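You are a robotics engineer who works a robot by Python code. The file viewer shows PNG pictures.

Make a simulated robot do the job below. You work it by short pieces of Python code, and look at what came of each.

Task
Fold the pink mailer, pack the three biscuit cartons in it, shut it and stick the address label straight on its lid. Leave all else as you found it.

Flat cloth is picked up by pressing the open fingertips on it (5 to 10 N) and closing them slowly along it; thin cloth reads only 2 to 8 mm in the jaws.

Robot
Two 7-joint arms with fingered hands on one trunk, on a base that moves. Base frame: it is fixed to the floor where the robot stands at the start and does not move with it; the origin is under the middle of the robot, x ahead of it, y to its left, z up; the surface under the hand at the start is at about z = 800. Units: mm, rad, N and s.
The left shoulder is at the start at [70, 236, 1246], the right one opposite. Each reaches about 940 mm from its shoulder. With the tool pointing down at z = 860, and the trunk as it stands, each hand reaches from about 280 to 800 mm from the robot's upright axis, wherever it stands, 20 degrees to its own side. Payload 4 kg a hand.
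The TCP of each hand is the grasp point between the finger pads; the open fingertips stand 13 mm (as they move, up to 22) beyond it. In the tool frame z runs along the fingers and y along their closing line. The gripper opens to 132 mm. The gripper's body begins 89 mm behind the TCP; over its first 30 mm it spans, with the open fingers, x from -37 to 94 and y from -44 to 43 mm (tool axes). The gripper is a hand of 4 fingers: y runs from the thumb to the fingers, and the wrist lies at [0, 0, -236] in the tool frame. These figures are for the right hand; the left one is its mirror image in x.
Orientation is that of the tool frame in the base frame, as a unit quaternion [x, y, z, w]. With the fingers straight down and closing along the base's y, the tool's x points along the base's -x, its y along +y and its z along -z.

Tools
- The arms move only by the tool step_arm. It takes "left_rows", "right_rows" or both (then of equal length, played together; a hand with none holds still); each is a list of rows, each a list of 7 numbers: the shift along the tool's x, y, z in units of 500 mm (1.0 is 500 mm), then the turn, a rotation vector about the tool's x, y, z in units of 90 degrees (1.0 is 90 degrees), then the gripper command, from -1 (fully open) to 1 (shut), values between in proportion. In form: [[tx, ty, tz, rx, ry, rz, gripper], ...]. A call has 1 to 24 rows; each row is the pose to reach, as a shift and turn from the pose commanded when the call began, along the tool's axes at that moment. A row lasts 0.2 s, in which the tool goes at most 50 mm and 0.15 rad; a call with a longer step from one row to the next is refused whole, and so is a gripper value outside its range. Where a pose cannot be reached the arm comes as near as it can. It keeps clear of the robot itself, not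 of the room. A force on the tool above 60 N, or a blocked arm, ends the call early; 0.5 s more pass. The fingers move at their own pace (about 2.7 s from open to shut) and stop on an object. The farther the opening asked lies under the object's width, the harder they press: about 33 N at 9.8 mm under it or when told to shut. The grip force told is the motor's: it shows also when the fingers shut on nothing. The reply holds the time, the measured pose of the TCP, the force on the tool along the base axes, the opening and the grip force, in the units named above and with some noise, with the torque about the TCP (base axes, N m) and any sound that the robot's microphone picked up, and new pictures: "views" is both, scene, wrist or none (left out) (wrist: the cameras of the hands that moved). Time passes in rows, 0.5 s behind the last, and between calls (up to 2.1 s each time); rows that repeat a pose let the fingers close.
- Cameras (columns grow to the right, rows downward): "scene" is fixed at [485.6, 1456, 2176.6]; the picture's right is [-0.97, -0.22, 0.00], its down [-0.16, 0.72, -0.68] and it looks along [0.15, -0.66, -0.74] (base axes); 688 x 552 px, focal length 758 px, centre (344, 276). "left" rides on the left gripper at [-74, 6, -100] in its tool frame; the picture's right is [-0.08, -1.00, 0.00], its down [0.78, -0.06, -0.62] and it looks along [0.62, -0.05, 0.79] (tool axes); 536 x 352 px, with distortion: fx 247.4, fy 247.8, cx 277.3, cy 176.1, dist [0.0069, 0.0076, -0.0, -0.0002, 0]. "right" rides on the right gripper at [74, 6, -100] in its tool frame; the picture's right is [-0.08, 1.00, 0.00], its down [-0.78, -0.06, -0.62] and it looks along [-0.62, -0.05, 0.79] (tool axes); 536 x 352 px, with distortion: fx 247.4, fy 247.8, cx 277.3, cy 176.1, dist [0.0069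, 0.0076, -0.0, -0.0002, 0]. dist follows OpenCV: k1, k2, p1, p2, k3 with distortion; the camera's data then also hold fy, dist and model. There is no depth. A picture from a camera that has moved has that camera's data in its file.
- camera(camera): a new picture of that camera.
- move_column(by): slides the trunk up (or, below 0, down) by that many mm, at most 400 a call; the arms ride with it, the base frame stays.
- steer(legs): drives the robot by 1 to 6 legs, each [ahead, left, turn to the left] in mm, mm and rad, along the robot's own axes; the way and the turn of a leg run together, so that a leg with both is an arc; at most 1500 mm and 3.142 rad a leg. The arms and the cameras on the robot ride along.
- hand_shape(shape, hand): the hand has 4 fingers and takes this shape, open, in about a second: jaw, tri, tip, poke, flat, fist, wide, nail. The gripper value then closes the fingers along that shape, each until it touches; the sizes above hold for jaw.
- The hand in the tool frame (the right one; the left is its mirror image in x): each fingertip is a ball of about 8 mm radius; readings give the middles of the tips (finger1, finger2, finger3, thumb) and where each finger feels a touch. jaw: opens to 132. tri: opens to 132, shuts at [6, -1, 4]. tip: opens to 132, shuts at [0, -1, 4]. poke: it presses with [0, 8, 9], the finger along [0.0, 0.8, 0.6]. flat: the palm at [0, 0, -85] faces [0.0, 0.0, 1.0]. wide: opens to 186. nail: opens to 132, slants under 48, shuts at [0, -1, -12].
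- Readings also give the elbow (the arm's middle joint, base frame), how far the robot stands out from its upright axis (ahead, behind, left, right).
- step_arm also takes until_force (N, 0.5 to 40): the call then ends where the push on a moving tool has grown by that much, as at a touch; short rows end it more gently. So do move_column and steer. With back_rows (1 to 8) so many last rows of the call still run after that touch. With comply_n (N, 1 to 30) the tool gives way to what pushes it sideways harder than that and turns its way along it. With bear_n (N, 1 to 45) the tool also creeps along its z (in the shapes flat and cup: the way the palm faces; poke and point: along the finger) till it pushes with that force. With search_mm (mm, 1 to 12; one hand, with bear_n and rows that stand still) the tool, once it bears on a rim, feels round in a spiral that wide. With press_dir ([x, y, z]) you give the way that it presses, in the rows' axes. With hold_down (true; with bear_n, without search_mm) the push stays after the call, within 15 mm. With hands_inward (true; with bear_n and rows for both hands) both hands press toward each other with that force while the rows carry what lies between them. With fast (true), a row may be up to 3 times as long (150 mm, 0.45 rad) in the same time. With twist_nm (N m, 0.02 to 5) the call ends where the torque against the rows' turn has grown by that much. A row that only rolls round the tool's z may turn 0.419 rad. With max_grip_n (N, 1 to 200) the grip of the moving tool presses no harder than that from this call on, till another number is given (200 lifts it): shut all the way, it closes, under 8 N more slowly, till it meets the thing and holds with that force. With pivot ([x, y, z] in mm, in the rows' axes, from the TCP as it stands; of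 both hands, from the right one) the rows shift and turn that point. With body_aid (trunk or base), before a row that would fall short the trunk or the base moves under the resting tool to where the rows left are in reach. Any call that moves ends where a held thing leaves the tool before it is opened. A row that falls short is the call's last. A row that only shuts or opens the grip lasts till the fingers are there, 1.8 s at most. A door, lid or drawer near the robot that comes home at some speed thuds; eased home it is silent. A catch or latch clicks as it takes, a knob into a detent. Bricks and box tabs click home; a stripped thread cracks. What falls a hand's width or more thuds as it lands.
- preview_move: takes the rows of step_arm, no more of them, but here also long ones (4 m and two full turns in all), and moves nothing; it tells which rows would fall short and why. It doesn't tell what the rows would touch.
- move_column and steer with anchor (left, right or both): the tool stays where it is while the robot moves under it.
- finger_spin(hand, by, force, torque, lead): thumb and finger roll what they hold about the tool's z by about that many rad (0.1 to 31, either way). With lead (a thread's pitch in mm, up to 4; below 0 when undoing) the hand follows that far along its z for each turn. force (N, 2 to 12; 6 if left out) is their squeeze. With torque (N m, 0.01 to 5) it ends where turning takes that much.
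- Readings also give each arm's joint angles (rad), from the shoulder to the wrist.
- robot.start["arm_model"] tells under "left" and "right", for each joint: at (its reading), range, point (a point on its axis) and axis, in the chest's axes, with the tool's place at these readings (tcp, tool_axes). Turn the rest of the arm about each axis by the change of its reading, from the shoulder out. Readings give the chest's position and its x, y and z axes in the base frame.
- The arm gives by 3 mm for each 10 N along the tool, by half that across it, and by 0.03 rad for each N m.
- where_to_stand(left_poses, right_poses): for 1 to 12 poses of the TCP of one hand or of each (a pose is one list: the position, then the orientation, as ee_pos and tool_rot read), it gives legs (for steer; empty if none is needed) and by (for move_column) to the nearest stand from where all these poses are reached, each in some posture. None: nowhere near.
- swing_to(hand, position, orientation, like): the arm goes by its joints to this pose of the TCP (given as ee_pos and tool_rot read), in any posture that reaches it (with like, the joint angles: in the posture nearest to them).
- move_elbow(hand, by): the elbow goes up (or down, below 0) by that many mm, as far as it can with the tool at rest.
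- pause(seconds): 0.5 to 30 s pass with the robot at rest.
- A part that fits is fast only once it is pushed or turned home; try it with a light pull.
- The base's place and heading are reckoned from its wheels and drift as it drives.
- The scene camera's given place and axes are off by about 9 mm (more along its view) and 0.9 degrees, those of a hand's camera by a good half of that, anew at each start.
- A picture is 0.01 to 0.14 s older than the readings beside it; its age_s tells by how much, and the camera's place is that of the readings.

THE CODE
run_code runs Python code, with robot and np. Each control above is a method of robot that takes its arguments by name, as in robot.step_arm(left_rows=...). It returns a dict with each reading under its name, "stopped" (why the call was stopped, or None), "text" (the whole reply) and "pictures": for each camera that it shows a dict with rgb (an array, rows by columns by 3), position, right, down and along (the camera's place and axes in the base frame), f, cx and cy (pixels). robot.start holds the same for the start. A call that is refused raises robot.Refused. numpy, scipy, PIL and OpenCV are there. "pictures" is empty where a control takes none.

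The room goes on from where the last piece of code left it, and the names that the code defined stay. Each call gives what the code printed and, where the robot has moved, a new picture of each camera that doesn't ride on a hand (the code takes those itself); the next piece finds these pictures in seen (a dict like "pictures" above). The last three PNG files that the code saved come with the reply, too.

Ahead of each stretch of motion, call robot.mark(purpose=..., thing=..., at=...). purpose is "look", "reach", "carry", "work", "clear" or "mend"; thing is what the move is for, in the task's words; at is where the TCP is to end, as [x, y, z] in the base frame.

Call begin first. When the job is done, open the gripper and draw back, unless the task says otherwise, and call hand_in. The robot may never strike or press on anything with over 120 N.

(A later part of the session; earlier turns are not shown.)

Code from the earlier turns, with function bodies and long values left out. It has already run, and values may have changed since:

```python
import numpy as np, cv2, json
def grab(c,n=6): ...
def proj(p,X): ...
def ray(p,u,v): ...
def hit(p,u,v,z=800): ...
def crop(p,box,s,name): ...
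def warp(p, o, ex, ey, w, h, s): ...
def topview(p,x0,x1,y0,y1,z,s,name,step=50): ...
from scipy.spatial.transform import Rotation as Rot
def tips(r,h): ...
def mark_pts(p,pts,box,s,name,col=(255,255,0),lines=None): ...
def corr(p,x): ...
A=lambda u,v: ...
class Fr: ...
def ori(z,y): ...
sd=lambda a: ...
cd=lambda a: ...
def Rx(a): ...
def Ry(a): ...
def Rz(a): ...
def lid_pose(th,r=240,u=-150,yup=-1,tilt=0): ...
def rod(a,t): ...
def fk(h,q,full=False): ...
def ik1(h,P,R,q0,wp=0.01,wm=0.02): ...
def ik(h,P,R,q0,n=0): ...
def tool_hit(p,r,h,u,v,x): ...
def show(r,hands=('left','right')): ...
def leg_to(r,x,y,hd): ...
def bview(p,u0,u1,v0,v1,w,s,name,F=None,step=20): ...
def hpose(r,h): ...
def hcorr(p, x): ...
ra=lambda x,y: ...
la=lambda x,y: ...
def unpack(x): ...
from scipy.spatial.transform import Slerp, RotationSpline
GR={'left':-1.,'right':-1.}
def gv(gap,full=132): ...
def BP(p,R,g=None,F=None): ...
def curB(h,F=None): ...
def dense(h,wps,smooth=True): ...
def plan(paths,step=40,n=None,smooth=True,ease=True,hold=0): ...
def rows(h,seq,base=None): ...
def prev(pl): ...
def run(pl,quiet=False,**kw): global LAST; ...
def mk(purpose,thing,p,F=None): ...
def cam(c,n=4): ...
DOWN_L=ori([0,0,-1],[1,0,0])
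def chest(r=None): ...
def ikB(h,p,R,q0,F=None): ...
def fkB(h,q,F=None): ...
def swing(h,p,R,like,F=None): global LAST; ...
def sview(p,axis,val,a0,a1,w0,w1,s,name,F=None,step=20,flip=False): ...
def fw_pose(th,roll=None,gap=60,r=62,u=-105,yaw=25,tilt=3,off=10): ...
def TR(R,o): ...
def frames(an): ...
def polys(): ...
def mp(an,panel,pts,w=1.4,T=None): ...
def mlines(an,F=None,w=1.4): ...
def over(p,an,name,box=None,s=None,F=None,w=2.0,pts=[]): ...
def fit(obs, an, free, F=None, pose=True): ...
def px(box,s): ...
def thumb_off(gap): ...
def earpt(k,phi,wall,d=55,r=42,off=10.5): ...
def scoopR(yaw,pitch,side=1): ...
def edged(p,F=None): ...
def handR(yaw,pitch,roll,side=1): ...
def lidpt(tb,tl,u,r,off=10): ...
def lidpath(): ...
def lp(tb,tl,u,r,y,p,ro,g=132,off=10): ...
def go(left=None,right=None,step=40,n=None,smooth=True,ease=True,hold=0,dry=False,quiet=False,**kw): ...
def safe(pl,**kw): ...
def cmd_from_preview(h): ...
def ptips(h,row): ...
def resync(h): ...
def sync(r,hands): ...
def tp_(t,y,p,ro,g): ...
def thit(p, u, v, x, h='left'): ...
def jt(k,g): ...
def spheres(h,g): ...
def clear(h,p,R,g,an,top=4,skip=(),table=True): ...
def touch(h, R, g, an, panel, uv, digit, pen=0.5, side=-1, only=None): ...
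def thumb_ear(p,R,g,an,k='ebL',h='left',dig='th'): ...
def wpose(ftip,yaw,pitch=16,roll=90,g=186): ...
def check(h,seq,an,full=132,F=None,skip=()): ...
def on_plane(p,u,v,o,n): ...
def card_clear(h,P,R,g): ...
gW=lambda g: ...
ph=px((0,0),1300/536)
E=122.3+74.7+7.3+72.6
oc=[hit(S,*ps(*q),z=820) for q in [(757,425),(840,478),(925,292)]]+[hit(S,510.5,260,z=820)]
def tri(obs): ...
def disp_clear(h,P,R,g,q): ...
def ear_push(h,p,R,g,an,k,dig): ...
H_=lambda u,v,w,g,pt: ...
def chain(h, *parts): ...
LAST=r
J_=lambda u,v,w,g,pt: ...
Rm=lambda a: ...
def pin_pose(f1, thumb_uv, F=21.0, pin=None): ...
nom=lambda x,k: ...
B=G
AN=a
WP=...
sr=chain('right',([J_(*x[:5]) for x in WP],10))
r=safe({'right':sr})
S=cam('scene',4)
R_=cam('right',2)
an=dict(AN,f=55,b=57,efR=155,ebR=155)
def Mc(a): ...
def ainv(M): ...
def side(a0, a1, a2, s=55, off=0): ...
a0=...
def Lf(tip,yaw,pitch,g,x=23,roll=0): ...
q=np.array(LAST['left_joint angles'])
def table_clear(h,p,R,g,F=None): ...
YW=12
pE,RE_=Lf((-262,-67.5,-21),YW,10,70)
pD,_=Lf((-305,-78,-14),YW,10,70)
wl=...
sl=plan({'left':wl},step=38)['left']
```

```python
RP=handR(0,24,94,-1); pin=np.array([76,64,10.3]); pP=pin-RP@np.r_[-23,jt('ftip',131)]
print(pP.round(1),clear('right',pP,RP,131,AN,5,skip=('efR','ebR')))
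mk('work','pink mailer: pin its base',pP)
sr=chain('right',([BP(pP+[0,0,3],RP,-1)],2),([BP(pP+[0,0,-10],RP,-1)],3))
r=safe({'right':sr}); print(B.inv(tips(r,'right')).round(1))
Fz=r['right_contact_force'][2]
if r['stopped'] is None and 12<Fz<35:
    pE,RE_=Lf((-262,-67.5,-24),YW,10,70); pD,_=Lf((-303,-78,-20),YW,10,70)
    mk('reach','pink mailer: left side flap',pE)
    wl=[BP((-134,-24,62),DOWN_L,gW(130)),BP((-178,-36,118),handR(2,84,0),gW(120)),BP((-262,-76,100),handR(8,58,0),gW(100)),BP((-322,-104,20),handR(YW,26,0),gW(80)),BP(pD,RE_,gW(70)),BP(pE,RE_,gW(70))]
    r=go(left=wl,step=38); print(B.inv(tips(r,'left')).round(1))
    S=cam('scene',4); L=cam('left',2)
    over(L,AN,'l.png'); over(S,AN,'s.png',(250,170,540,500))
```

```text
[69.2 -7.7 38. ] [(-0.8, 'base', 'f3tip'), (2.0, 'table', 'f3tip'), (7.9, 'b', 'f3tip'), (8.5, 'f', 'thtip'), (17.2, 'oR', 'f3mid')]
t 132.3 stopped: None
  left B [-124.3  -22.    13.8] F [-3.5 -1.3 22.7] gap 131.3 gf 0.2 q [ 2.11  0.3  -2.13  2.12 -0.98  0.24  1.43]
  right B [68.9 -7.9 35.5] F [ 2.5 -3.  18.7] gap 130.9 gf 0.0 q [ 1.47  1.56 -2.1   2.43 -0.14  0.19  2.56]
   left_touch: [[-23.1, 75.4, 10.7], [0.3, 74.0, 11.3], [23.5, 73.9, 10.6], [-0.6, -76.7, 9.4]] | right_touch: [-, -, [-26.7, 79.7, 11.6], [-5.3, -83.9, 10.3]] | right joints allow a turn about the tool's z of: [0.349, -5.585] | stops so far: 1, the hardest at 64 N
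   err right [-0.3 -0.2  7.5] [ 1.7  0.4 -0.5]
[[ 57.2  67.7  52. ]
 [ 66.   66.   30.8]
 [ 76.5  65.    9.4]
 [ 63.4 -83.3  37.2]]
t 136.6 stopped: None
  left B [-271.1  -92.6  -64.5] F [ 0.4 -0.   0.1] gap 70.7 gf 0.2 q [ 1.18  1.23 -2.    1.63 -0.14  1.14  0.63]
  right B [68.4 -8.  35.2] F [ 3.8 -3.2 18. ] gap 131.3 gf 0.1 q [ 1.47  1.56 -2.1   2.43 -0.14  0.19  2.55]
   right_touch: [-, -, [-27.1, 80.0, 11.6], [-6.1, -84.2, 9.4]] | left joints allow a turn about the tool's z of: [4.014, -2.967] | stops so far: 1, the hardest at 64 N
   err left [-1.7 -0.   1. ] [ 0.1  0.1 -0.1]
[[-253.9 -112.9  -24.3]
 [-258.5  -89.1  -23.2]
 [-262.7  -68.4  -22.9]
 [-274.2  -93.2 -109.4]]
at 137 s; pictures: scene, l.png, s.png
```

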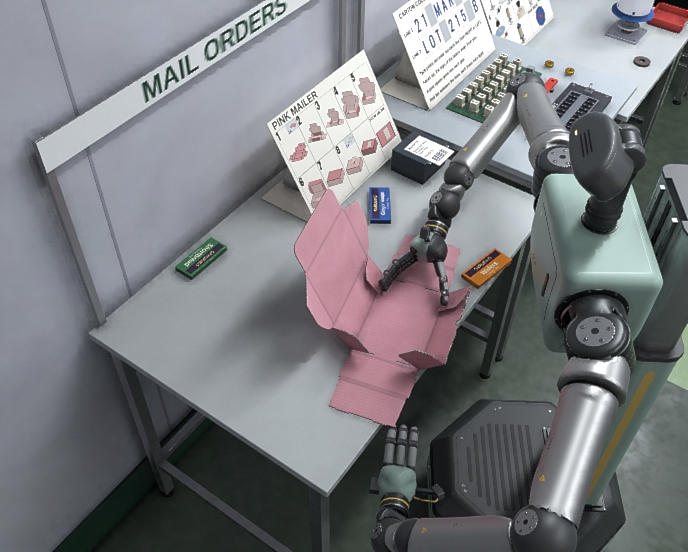

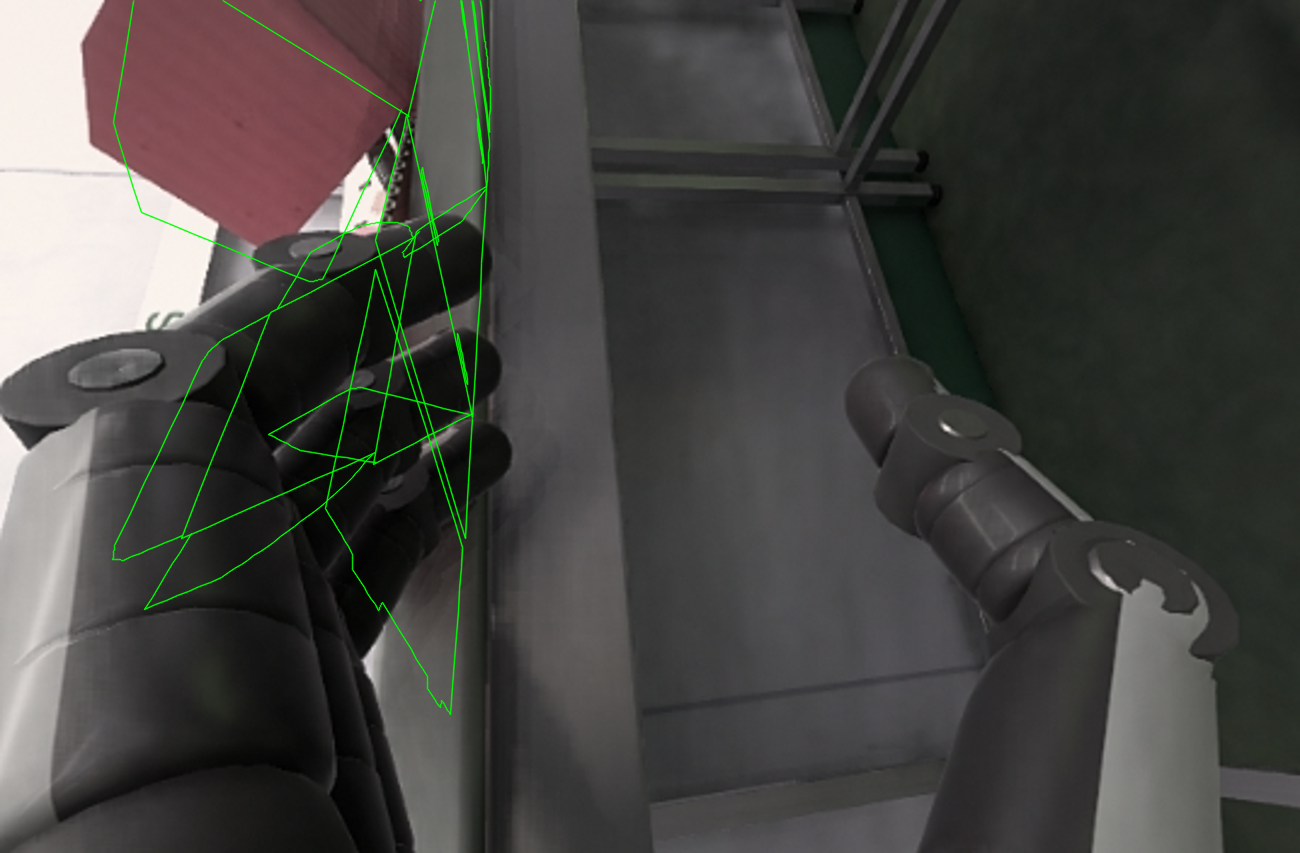

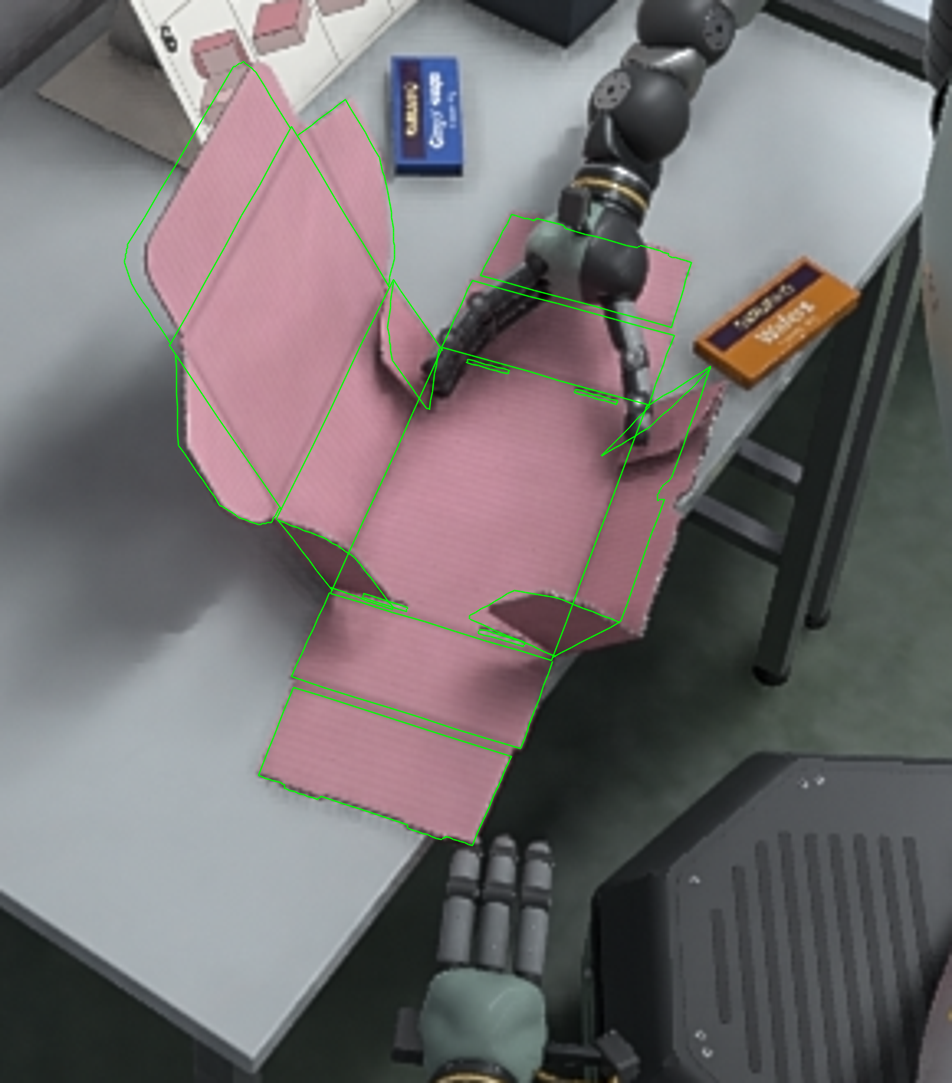

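```python
def Lt(tip,yaw,pitch,g):
    R=handR(yaw,pitch,0); return np.array(tip,float)-R@np.r_[0,jt('ttip',g)],R
W=[Lf((-262,-67,10),12,10,70),Lf((-254,-64,52),12,10,70),Lf((-232,-60,92),11,10,70),Lf((-200,-46,118),8,11,70),Lf((-165,-18,131),4,14,70),Lt((-150,-24,50),1,20,70),Lt((-131,-22,56),0,23,70),Lt((-111,-22,56),0,26,70)]
wl=[BP(p,R,gW(70)) for p,R in W]
sl=plan({'left':wl},step=20)['left']
ok=True
for i,(p,R,g) in enumerate(sl):
    c=table_clear('left',B.inv(p),B.R.T@R,70); ok&=c[0]>6
    print(i,B.inv(p).round(),c,clear('left',B.inv(p),B.R.T@R,70,dict(AN,f=38),1,table=False,skip=('oL','iL','sL','ebL','efL','base')))
if ok:
    mk('work','pink mailer: fold the left side up',W[-1][0])
    r=safe({'left':sl}); print(B.inv(tips(r,'left')).round(1))
    S=cam('scene',4); L=cam('left',2); R_=cam('right',2)
    an=dict(AN,f=40,oL=112,iL=15,ebL=125,efL=120)
    over(L,an,'l.png'); over(S,an,'s.png',(250,170,540,500)); over(R_,an,'r.png')
```

```text
0 [-269.  -93.  -56.] (7.7, 'f3tip') [(128.0, 'f', 'f1tip')]
1 [-269.  -92.  -36.] (8.8, 'f3tip') [(125.2, 'f', 'f1tip')]
2 [-268.  -91.  -16.] (21.5, 'f3tip') [(122.9, 'f', 'f1tip')]
3 [-263.  -90.    4.] (30.8, 'thtip') [(119.1, 'f', 'f1tip')]
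4 [-257.  -88.   22.] (27.8, 'thtip') [(115.7, 'f', 'f1tip')]
5 [-247.  -86.   40.] (23.8, 'thtip') [(111.3, 'f', 'f1tip')]
6 [-235.  -84.   56.] (20.0, 'thtip') [(107.0, 'f', 'f1tip')]
7 [-222.  -77.   68.] (20.2, 'thtip') [(98.3, 'f', 'thtip')]
8 [-207.  -69.   78.] (25.2, 'thtip') [(87.5, 'f', 'thtip')]
9 [-194.  -56.   86.] (28.0, 'thpip') [(82.1, 'f', 'thtip')]
10 [-179.  -43.   90.] (33.1, 'thpip') [(77.9, 'f', 'thtip')]
11 [-162.  -32.   92.] (37.3, 'thpip') [(73.1, 'f', 'thtip')]
12 [-144.  -25.   93.] (40.1, 'thtip') [(69.9, 'f', 'thtip')]
13 [-125.  -22.   97.] (45.2, 'thtip') [(69.1, 'f', 'thtip')]
14 [-105.  -22.   98.] (47.1, 'thtip') [(68.9, 'f', 'thtip')]
15 [-95. -22.  98.] (46.8, 'thtip') [(68.5, 'f', 'thtip')]
t 140.3 stopped: None
  left B [-97.2 -22.5  99.1] F [-4.3 -0.7  0.4] gap 70.7 gf 0.1 q [ 1.65  1.01 -1.84  2.06 -0.5   0.7   1.03]
  right B [70.  -3.5 32.7] F [ 5.   2.9 15. ] gap 132.1 gf 0.0 q [ 1.48  1.57 -2.09  2.44 -0.15  0.18  2.56]
   left_touch: [-, -, -, [0.4, -51.8, 12.9]] | right_touch: [[16.8, 76.3, -16.0], -, [-27.9, 86.2, 8.0], [-6.5, -87.7, 8.8]] | left joints allow a turn about the tool's z of: [4.189, -2.094] | stops so far: 1, the hardest at 64 N
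   err left [-2.2 -0.5  1.4] [-0.   1.   0.1]
[[ -72.8  -44.7  134.8]
 [ -72.7  -21.6  134.8]
 [ -72.5   -0.4  135. ]
 [-114.7  -22.4   56.7]]
at 141 s; pictures: scene, l.png, s.png, r.png
```

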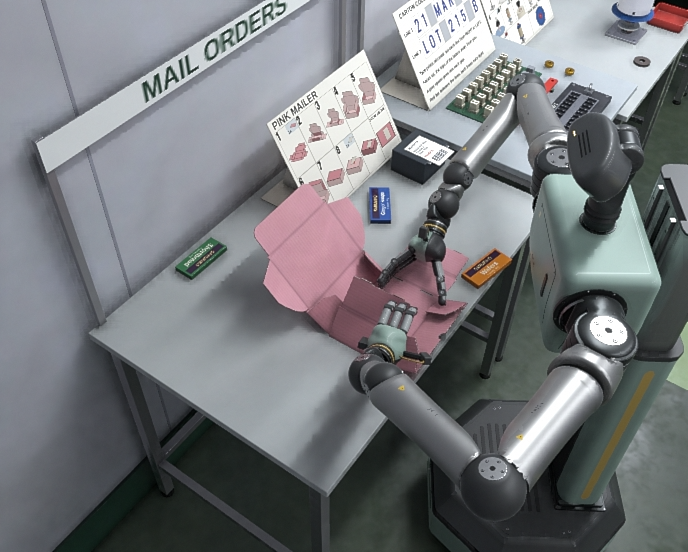

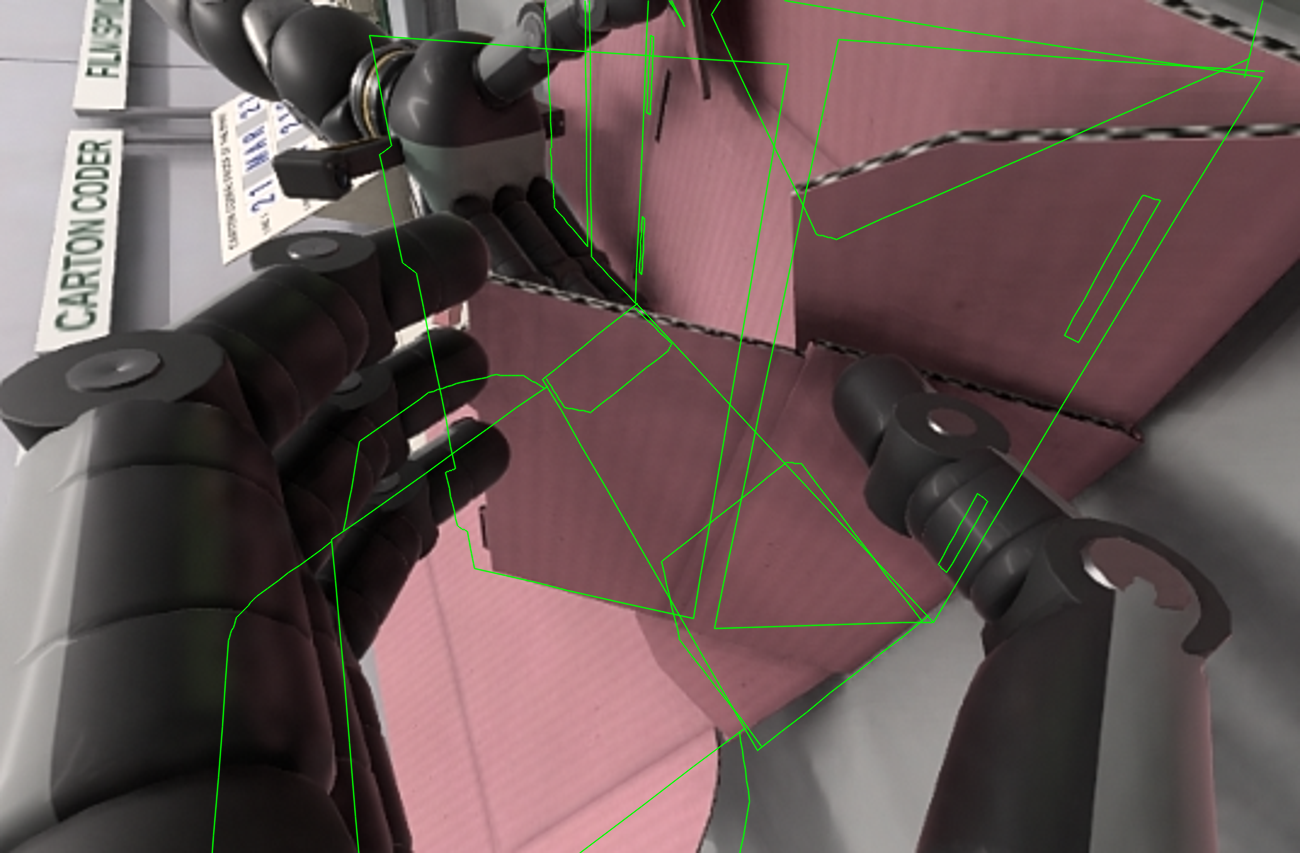

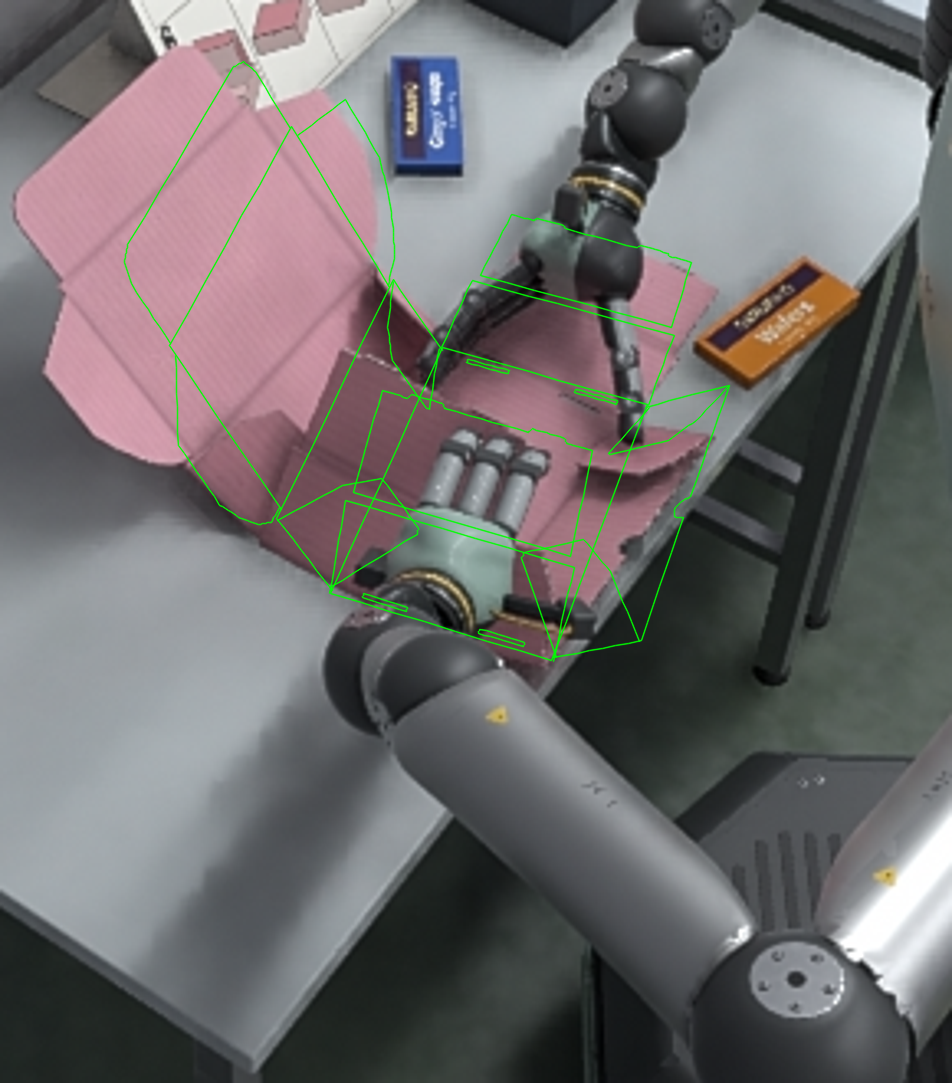

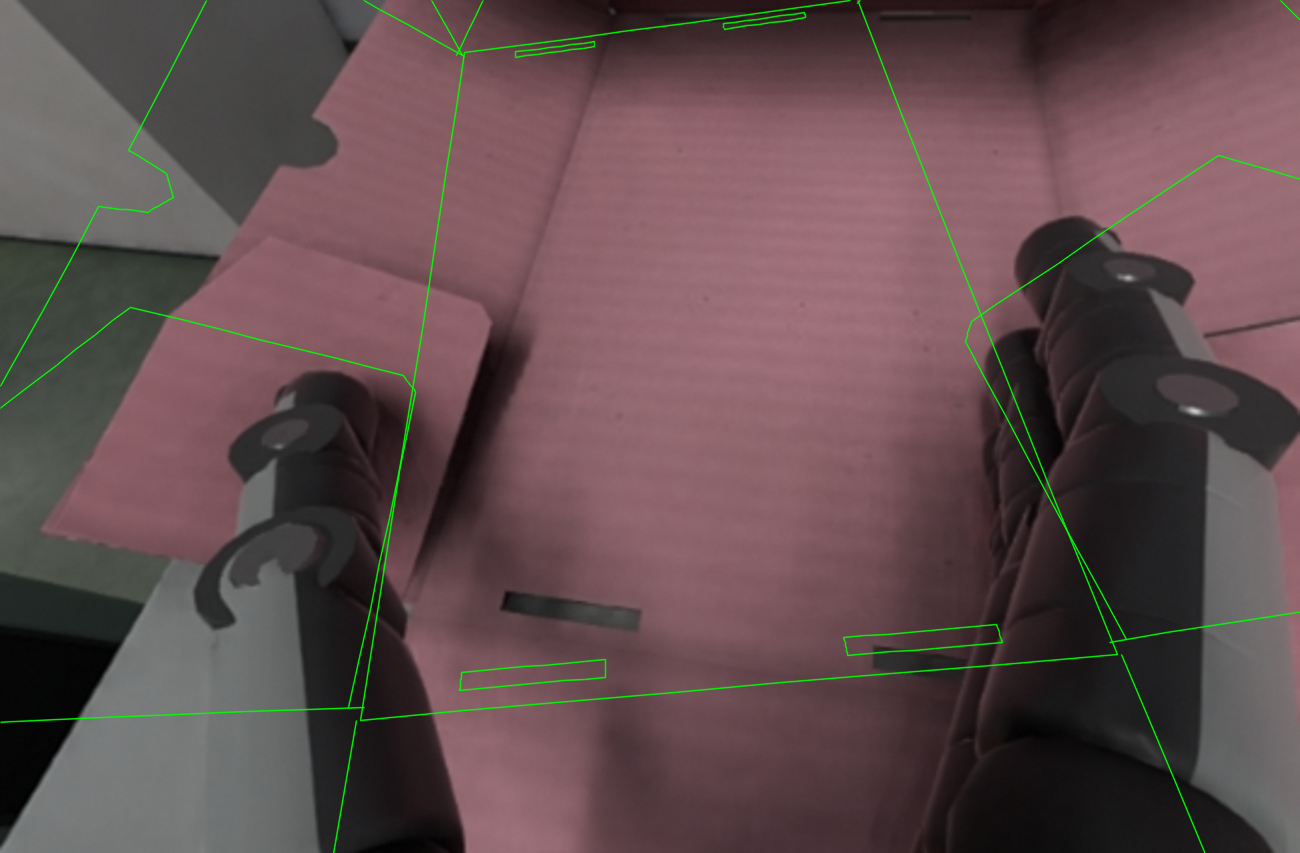

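```python
sS=px((250,170),1083/330)
obs=[(R_,'base',(116.4,-57.8),ph(503,601)),(R_,'base',(116.4,-25.8),ph(640,621)),(R_,'base',(116.4,25.8),ph(875,657)),(R_,'base',(-116.4,25.8),ph(880,17)),(R_,'base',(-116.4,57.8),ph(970,18)),
(R_,'f',(119.8,-152.8),ph(43,530)),(R_,'efR',(194.3,-136),ph(267,238)),(R_,'efR',(194.3,-86),ph(483,303)),(R_,'f',(-10,-152.8),ph(313,117)),
(L,'oL',(-122.3,-80),ph(1142,436)),(L,'oL',(-200,-80),ph(808,342)),(L,'iL',(-E,72.8),ph(491,571)),(L,'efL',(-194.3,-136),ph(794,190)),(L,'b',(-119.8,152.8),ph(730,740)),
(S,'iR',(E,-72.8),sS(718,290)),(S,'iL',(-E,72.8),sS(343,350)),(S,'wL',(-177.3,277.7),sS(45,370)),(S,'lid',(-111.5,307),sS(65,287)),(S,'ebL',(-194.3,136),sS(282,410))]
G0=Fr(B.P([-12,18,0]),B.ang-np.radians(13))
G,a=fit(obs,dict(AN,f=30,oL=108,iL=12,ebL=125,efL=120),['f','efR','b','lid','oL','iL','efL','ebL'],F=G0)
print(B.inv(G.c).round(1),np.degrees(G.ang-B.ang))
over(L,a,'l.png',F=G); over(S,a,'s.png',(250,170,540,500),F=G)
print(G.inv(tips(LAST,'right')).round(1),G.inv(tips(LAST,'left')).round(1),[G.inv(x).round() for x in oc])
```

```text
res [ 0.2 -1.8 -0.8 -1.6  0.8 -1.4  0.8 -0.2  0.4 -1.1  0.8 -2.3  1.3 -0.7
 -1.4 -0.4  0.9  0.9 -0.9 -4.8 -4.3 -0.  -1.6 -0.8 -1.2 -0.3 -1.3 -1.6
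  0.1  0.9 -0.5  0.1  0.7  1.4 -0.4  0.6 -0.3  0.4]
shift [ 7.3 17.9  0. ] turn -0.37 {'f': 22.6, 'efR': 164.5, 'b': 32.2, 'lid': 13.8, 'oL': 123.7, 'iL': 3.1, 'efL': 131.8, 'ebL': 146.9}
[-0.8 33.8  0. ] -13.370182642586666
[[ 48.8  50.8  49.8]
 [ 57.8  51.4  28.8]
 [ 67.8  59.4   8.3]
 [ 89.6 -96.9  33.6]] [[-51.9 -93.  134.8]
 [-57.2 -70.5 134.8]
 [-61.9 -49.9 135. ]
 [-97.8 -81.   56.7]] [array([202., -88.,  20.]), array([ 194., -138.,   20.]), array([ 331., -116.,   20.]), array([ 316., -167.,   20.])]
at 141 s; pictures: l.png, s.png
```

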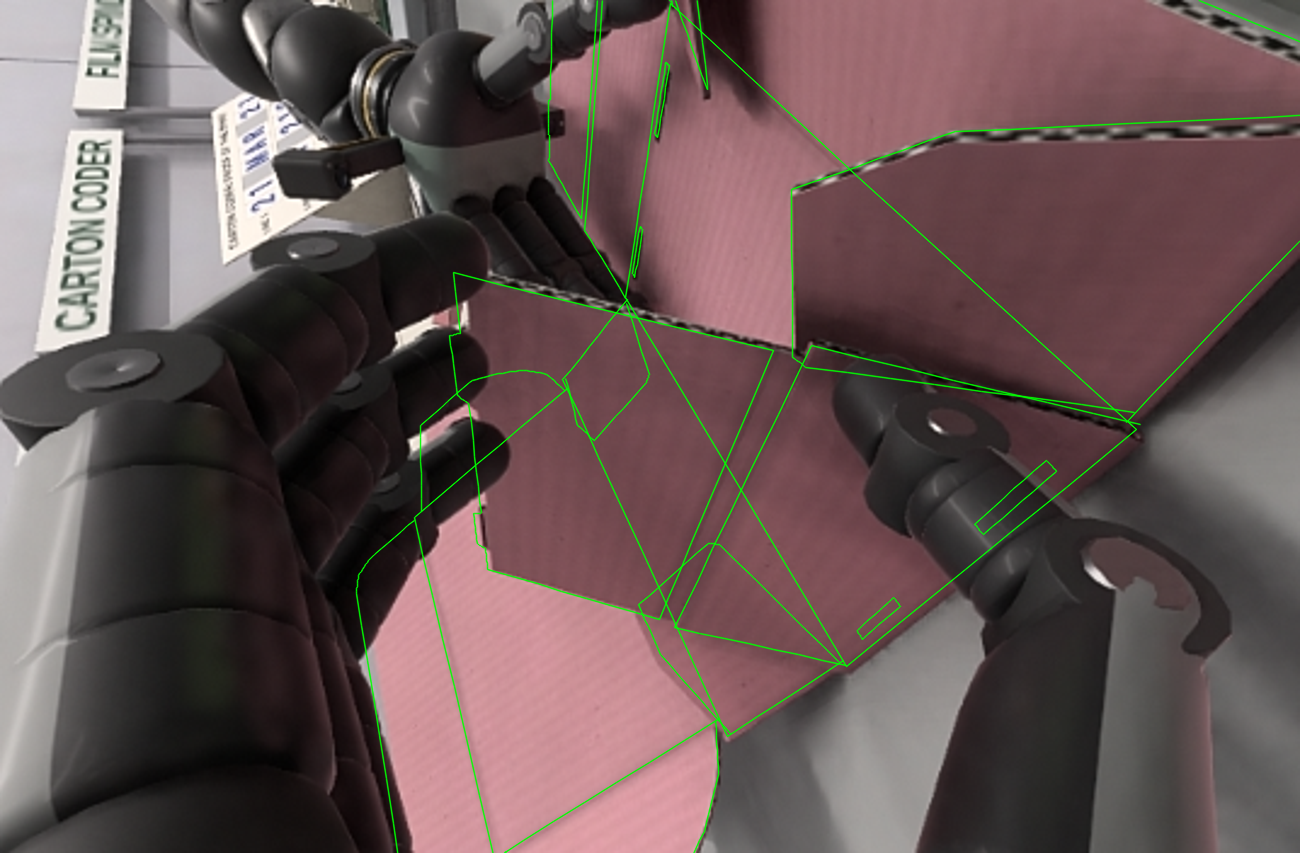

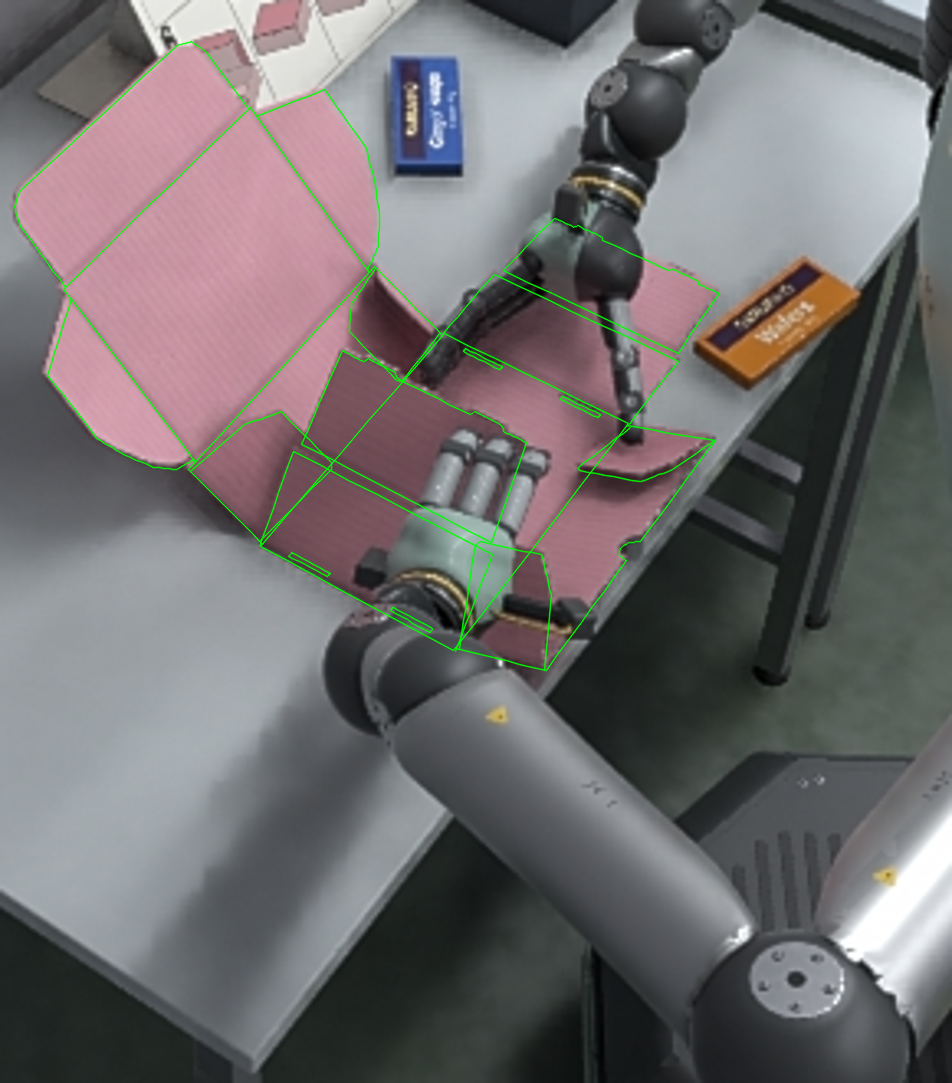

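```python
B=G; AN=a
tl=B.inv(tips(LAST,'left')); v3=tl[2][1]
an=dict(AN,oL=66,iL=5,f=35,b=60,ebL=85,efL=85)
W=[Lf((-120,v3,137),13,28,70),Lf((-170,v3,130),13,36,70),Lf((-203,v3,128),12,48,70),Lf((-205,v3+10,178),8,70,80)]
wl=[BP(p,R,gW(g)) for (p,R),g in zip(W,(70,70,70,80))]+[BP((-150,-25,195),DOWN_L,gW(100)),BP((-50,-4,178),DOWN_L,gW(122)),BP((-30,0,120),DOWN_L,gW(132))]
sl=plan({'left':wl},step=36)['left']
for i,(p,R,g) in enumerate(sl):
    G_=(1-g)/2*186; print(i,B.inv(p).round(),clear('left',B.inv(p),B.R.T@R,G_,an,2))
prev({'left':sl})
```

```text
0 [-96. -77. 100.] [(-8.0, 'efL', 'thdist'), (-5.4, 'iL', 'palm')]
1 [-130.  -78.  101.] [(-7.7, 'oL', 'thtip'), (5.9, 'iL', 'thdist')]
2 [-164.  -78.  100.] [(11.2, 'iL', 'f3mid'), (21.3, 'oL', 'thtip')]
3 [-196.  -79.   98.] [(-8.3, 'iL', 'f3tip'), (42.1, 'efL', 'f1tip')]
4 [-220.  -80.  100.] [(3.2, 'iL', 'f2dist'), (55.1, 'table', 'thtip')]
5 [-233.  -79.  103.] [(12.4, 'iL', 'f2dist'), (61.5, 'table', 'thtip')]
6 [-239.  -76.  115.] [(13.4, 'iL', 'f2dist'), (72.8, 'oL', 'f1tip')]
7 [-244.  -73.  135.] [(15.7, 'iL', 'f2tip'), (84.1, 'efL', 'f1tip')]
8 [-247.  -71.  156.] [(24.9, 'iL', 'f2tip'), (95.9, 'efL', 'f1tip')]
9 [-247.  -68.  169.] [(30.2, 'iL', 'f2tip'), (101.5, 'efL', 'f1tip')]
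10 [-229.  -59.  180.] [(30.3, 'iL', 'f2tip'), (95.8, 'efL', 'f1tip')]
11 [-199.  -45.  189.] [(46.3, 'iL', 'f2tip'), (91.1, 'efL', 'f1tip')]
12 [-168.  -32.  194.] [(50.2, 'iL', 'thtip'), (93.9, 'efL', 'f1tip')]
13 [-136.  -20.  195.] [(38.1, 'iL', 'thtip'), (105.0, 'efL', 'f1tip')]
14 [-103.  -13.  192.] [(34.0, 'iL', 'thtip'), (109.3, 'oL', 'thtip')]
15 [-70.  -7. 186.] [(44.2, 'iL', 'thtip'), (98.1, 'ebL', 'thtip')]
16 [-43.  -2. 169.] [(56.6, 'iL', 'thtip'), (81.1, 'ebL', 'thtip')]
17 [-32.  -0. 137.] [(53.5, 'iL', 'thtip'), (56.0, 'ebL', 'thtip')]
18 [-30.   0. 120.] [(45.9, 'ebL', 'thtip'), (49.1, 'iL', 'thtip')]
PREVIEW every row is in reach
left fingertips at the last pose, as now bent (base frame): [[598.0, 313.0, 915.0], [618.0, 302.0, 915.0], [641.0, 296.0, 915.0], [651.0, 384.0, 916.0]]
at 141 s; pictures: scene
```

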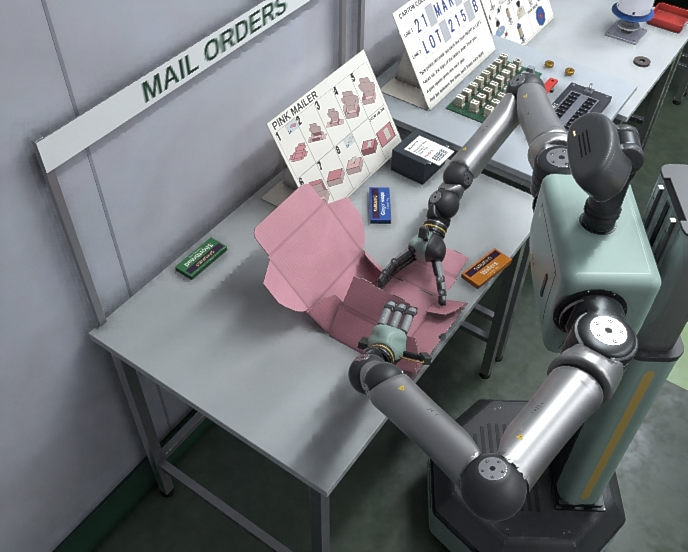

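```python
mk('clear','pink mailer: let the left side rest, go to hold the base',(-30,0,120))
r=safe({'left':sl})
S=cam('scene',4); L=cam('left',2); R_=cam('right',2)
over(L,an,'l.png'); over(S,an,'s.png',(250,170,540,500)); over(R_,an,'r.png')
```

```text
t 145.0 stopped: None
  left B [-28.6  -1.  119.8] F [ 0.1 -0.4  0.3] gap 130.8 gf 0.0 q [ 2.2   0.06 -1.9   1.78 -1.15  0.55  1.18]
  right B [ 75.9 -22.2  35.3] F [ 1.6 -0.5 16.8] gap 130.8 gf 0.1 q [ 1.48  1.56 -2.1   2.43 -0.14  0.19  2.55]
   right_touch: [-, -, [-27.6, 79.1, 10.7], [-6.5, -83.6, 11.7]] | left joints allow a turn about the tool's z of: [4.538, -1.92] | stops so far: 1, the hardest at 64 N
   err left [ 1.4 -1.  -0.2] [ 0.1  0.  -0.2]
at 145 s; pictures: scene, l.png, s.png, r.png
```

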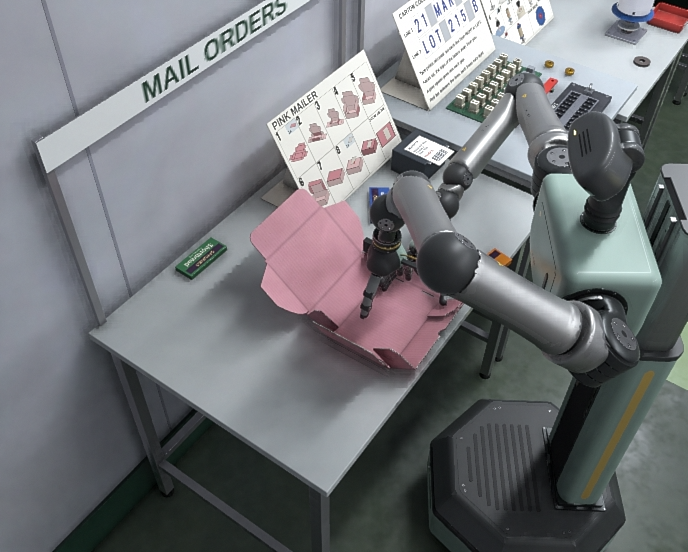

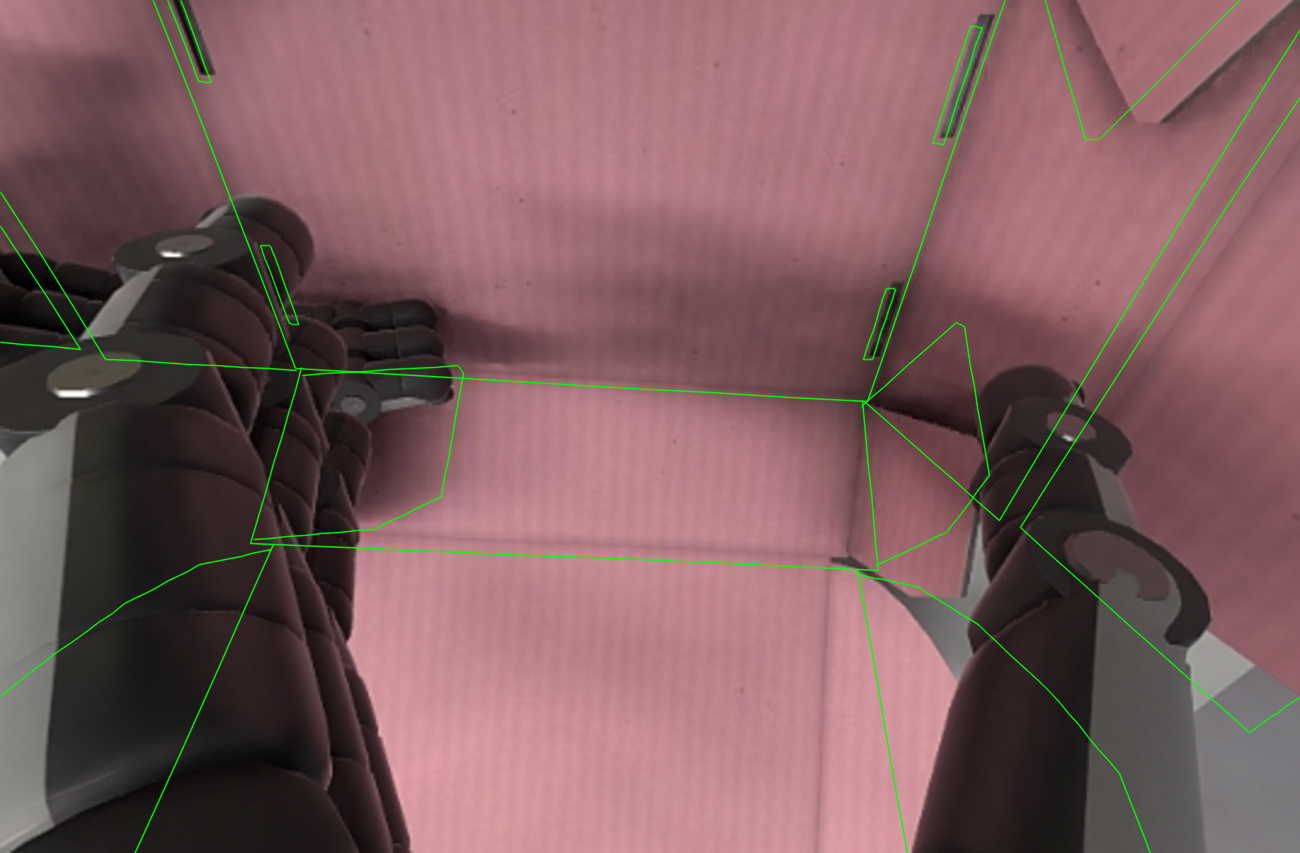

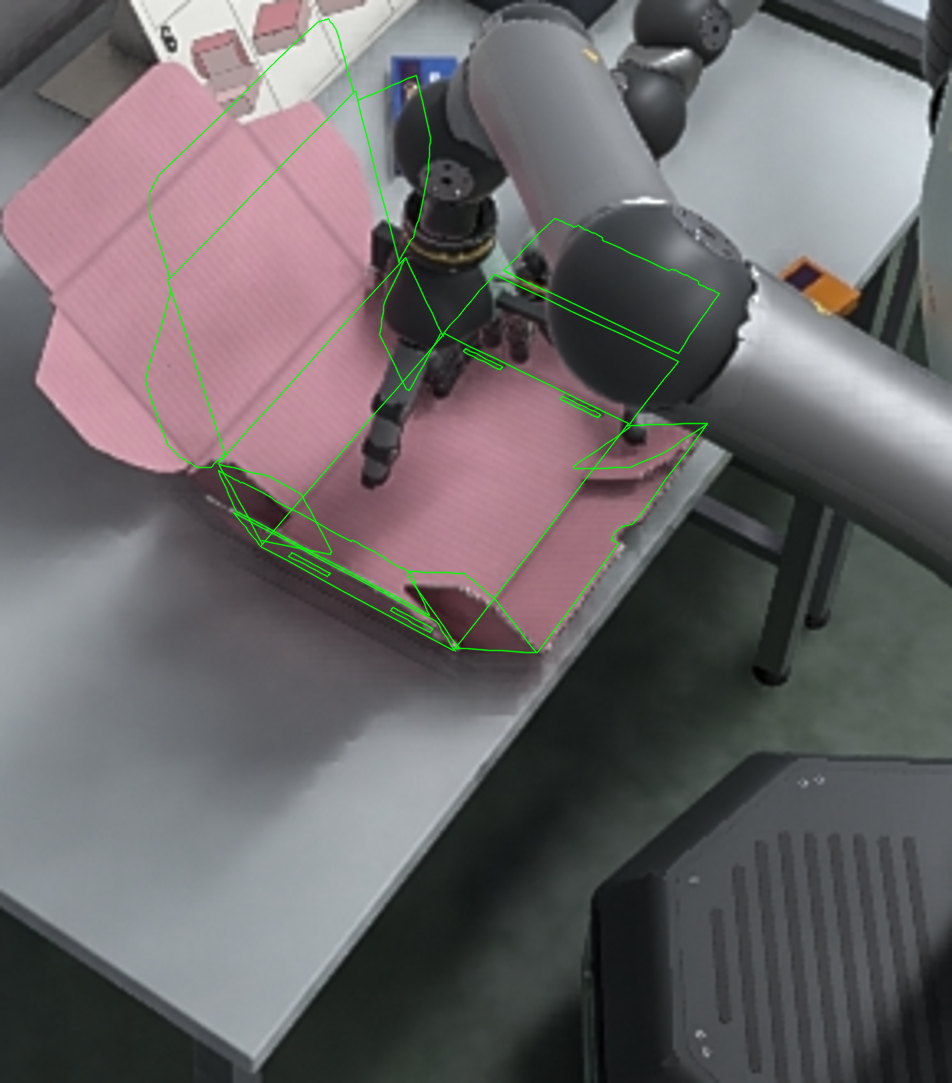

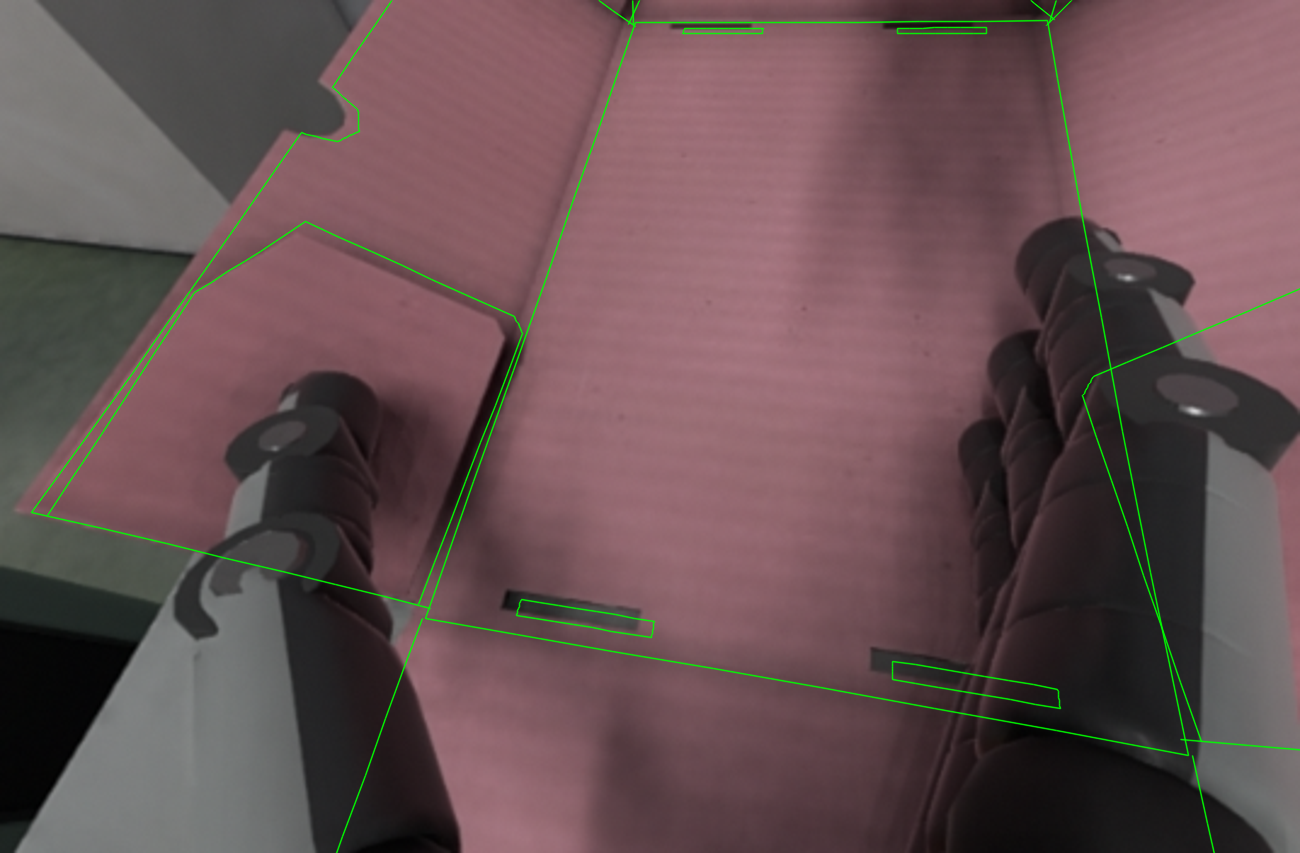

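```python
obs=[(R_,'base',(116.4,-57.8),ph(504,600)),(R_,'base',(116.4,-25.8),ph(640,620)),(R_,'base',(116.4,25.8),ph(872,660)),
(R_,'f',(119.8,-152.8),ph(16,510)),(R_,'efR',(194.3,-136),ph(296,234)),(R_,'efR',(194.3,-86),ph(498,321)),(R_,'f',(-10,-152.8),ph(319,82)),
(L,'base',(-116.4,-57.8),ph(987,15)),(L,'base',(-116.4,-25.8),ph(947,138)),(L,'base',(-116.4,57.8),ph(874,357)),(L,'base',(116.4,-25.8),ph(208,75)),
(L,'efL',(-194.3,-84),ph(1148,123)),(L,'b',(-119.8,152.8),ph(848,555)),
(S,'wL',(-177.3,277.7),sS(36,380)),(S,'lid',(-111.5,307),sS(54,298)),(S,'efL',(-194.3,-86),sS(405,590)),(S,'iL',(-E,72.8),sS(206,496))]
G,a=fit(obs,dict(AN,f=33,b=30,oL=62,iL=3,efL=75),['f','efR','b','lid','oL','efL'],F=B)
a['ebL']=70
over(L,a,'l.png',(330,110,536,320),F=G); crop(L,(330,110,536,320),5,'l2.png'); crop(S,(280,280,380,370),10,'s.png')
```

```text
res [ 1.   0.  -0.4  0.7  1.5  0.4  1.7 -2.2  0.8 -0.4 -0.3  0.1  1.5  1.1
 -1.2 -1.3 -1.  -2.6 -0.5 -2.1 -1.8 -2.3  0.3  1.1  0.5 -0.1  0.5  0.4
 -0.2  0.4 -0.2 -1.   0.3  0.2]
shift [-1.1 -3.5  0. ] turn 0.07 {'f': 34.9, 'efR': 170.9, 'b': 29.4, 'lid': 11.0, 'oL': 60.5, 'efL': 76.9}
at 145 s; pictures: l.png, l2.png, s.png
```

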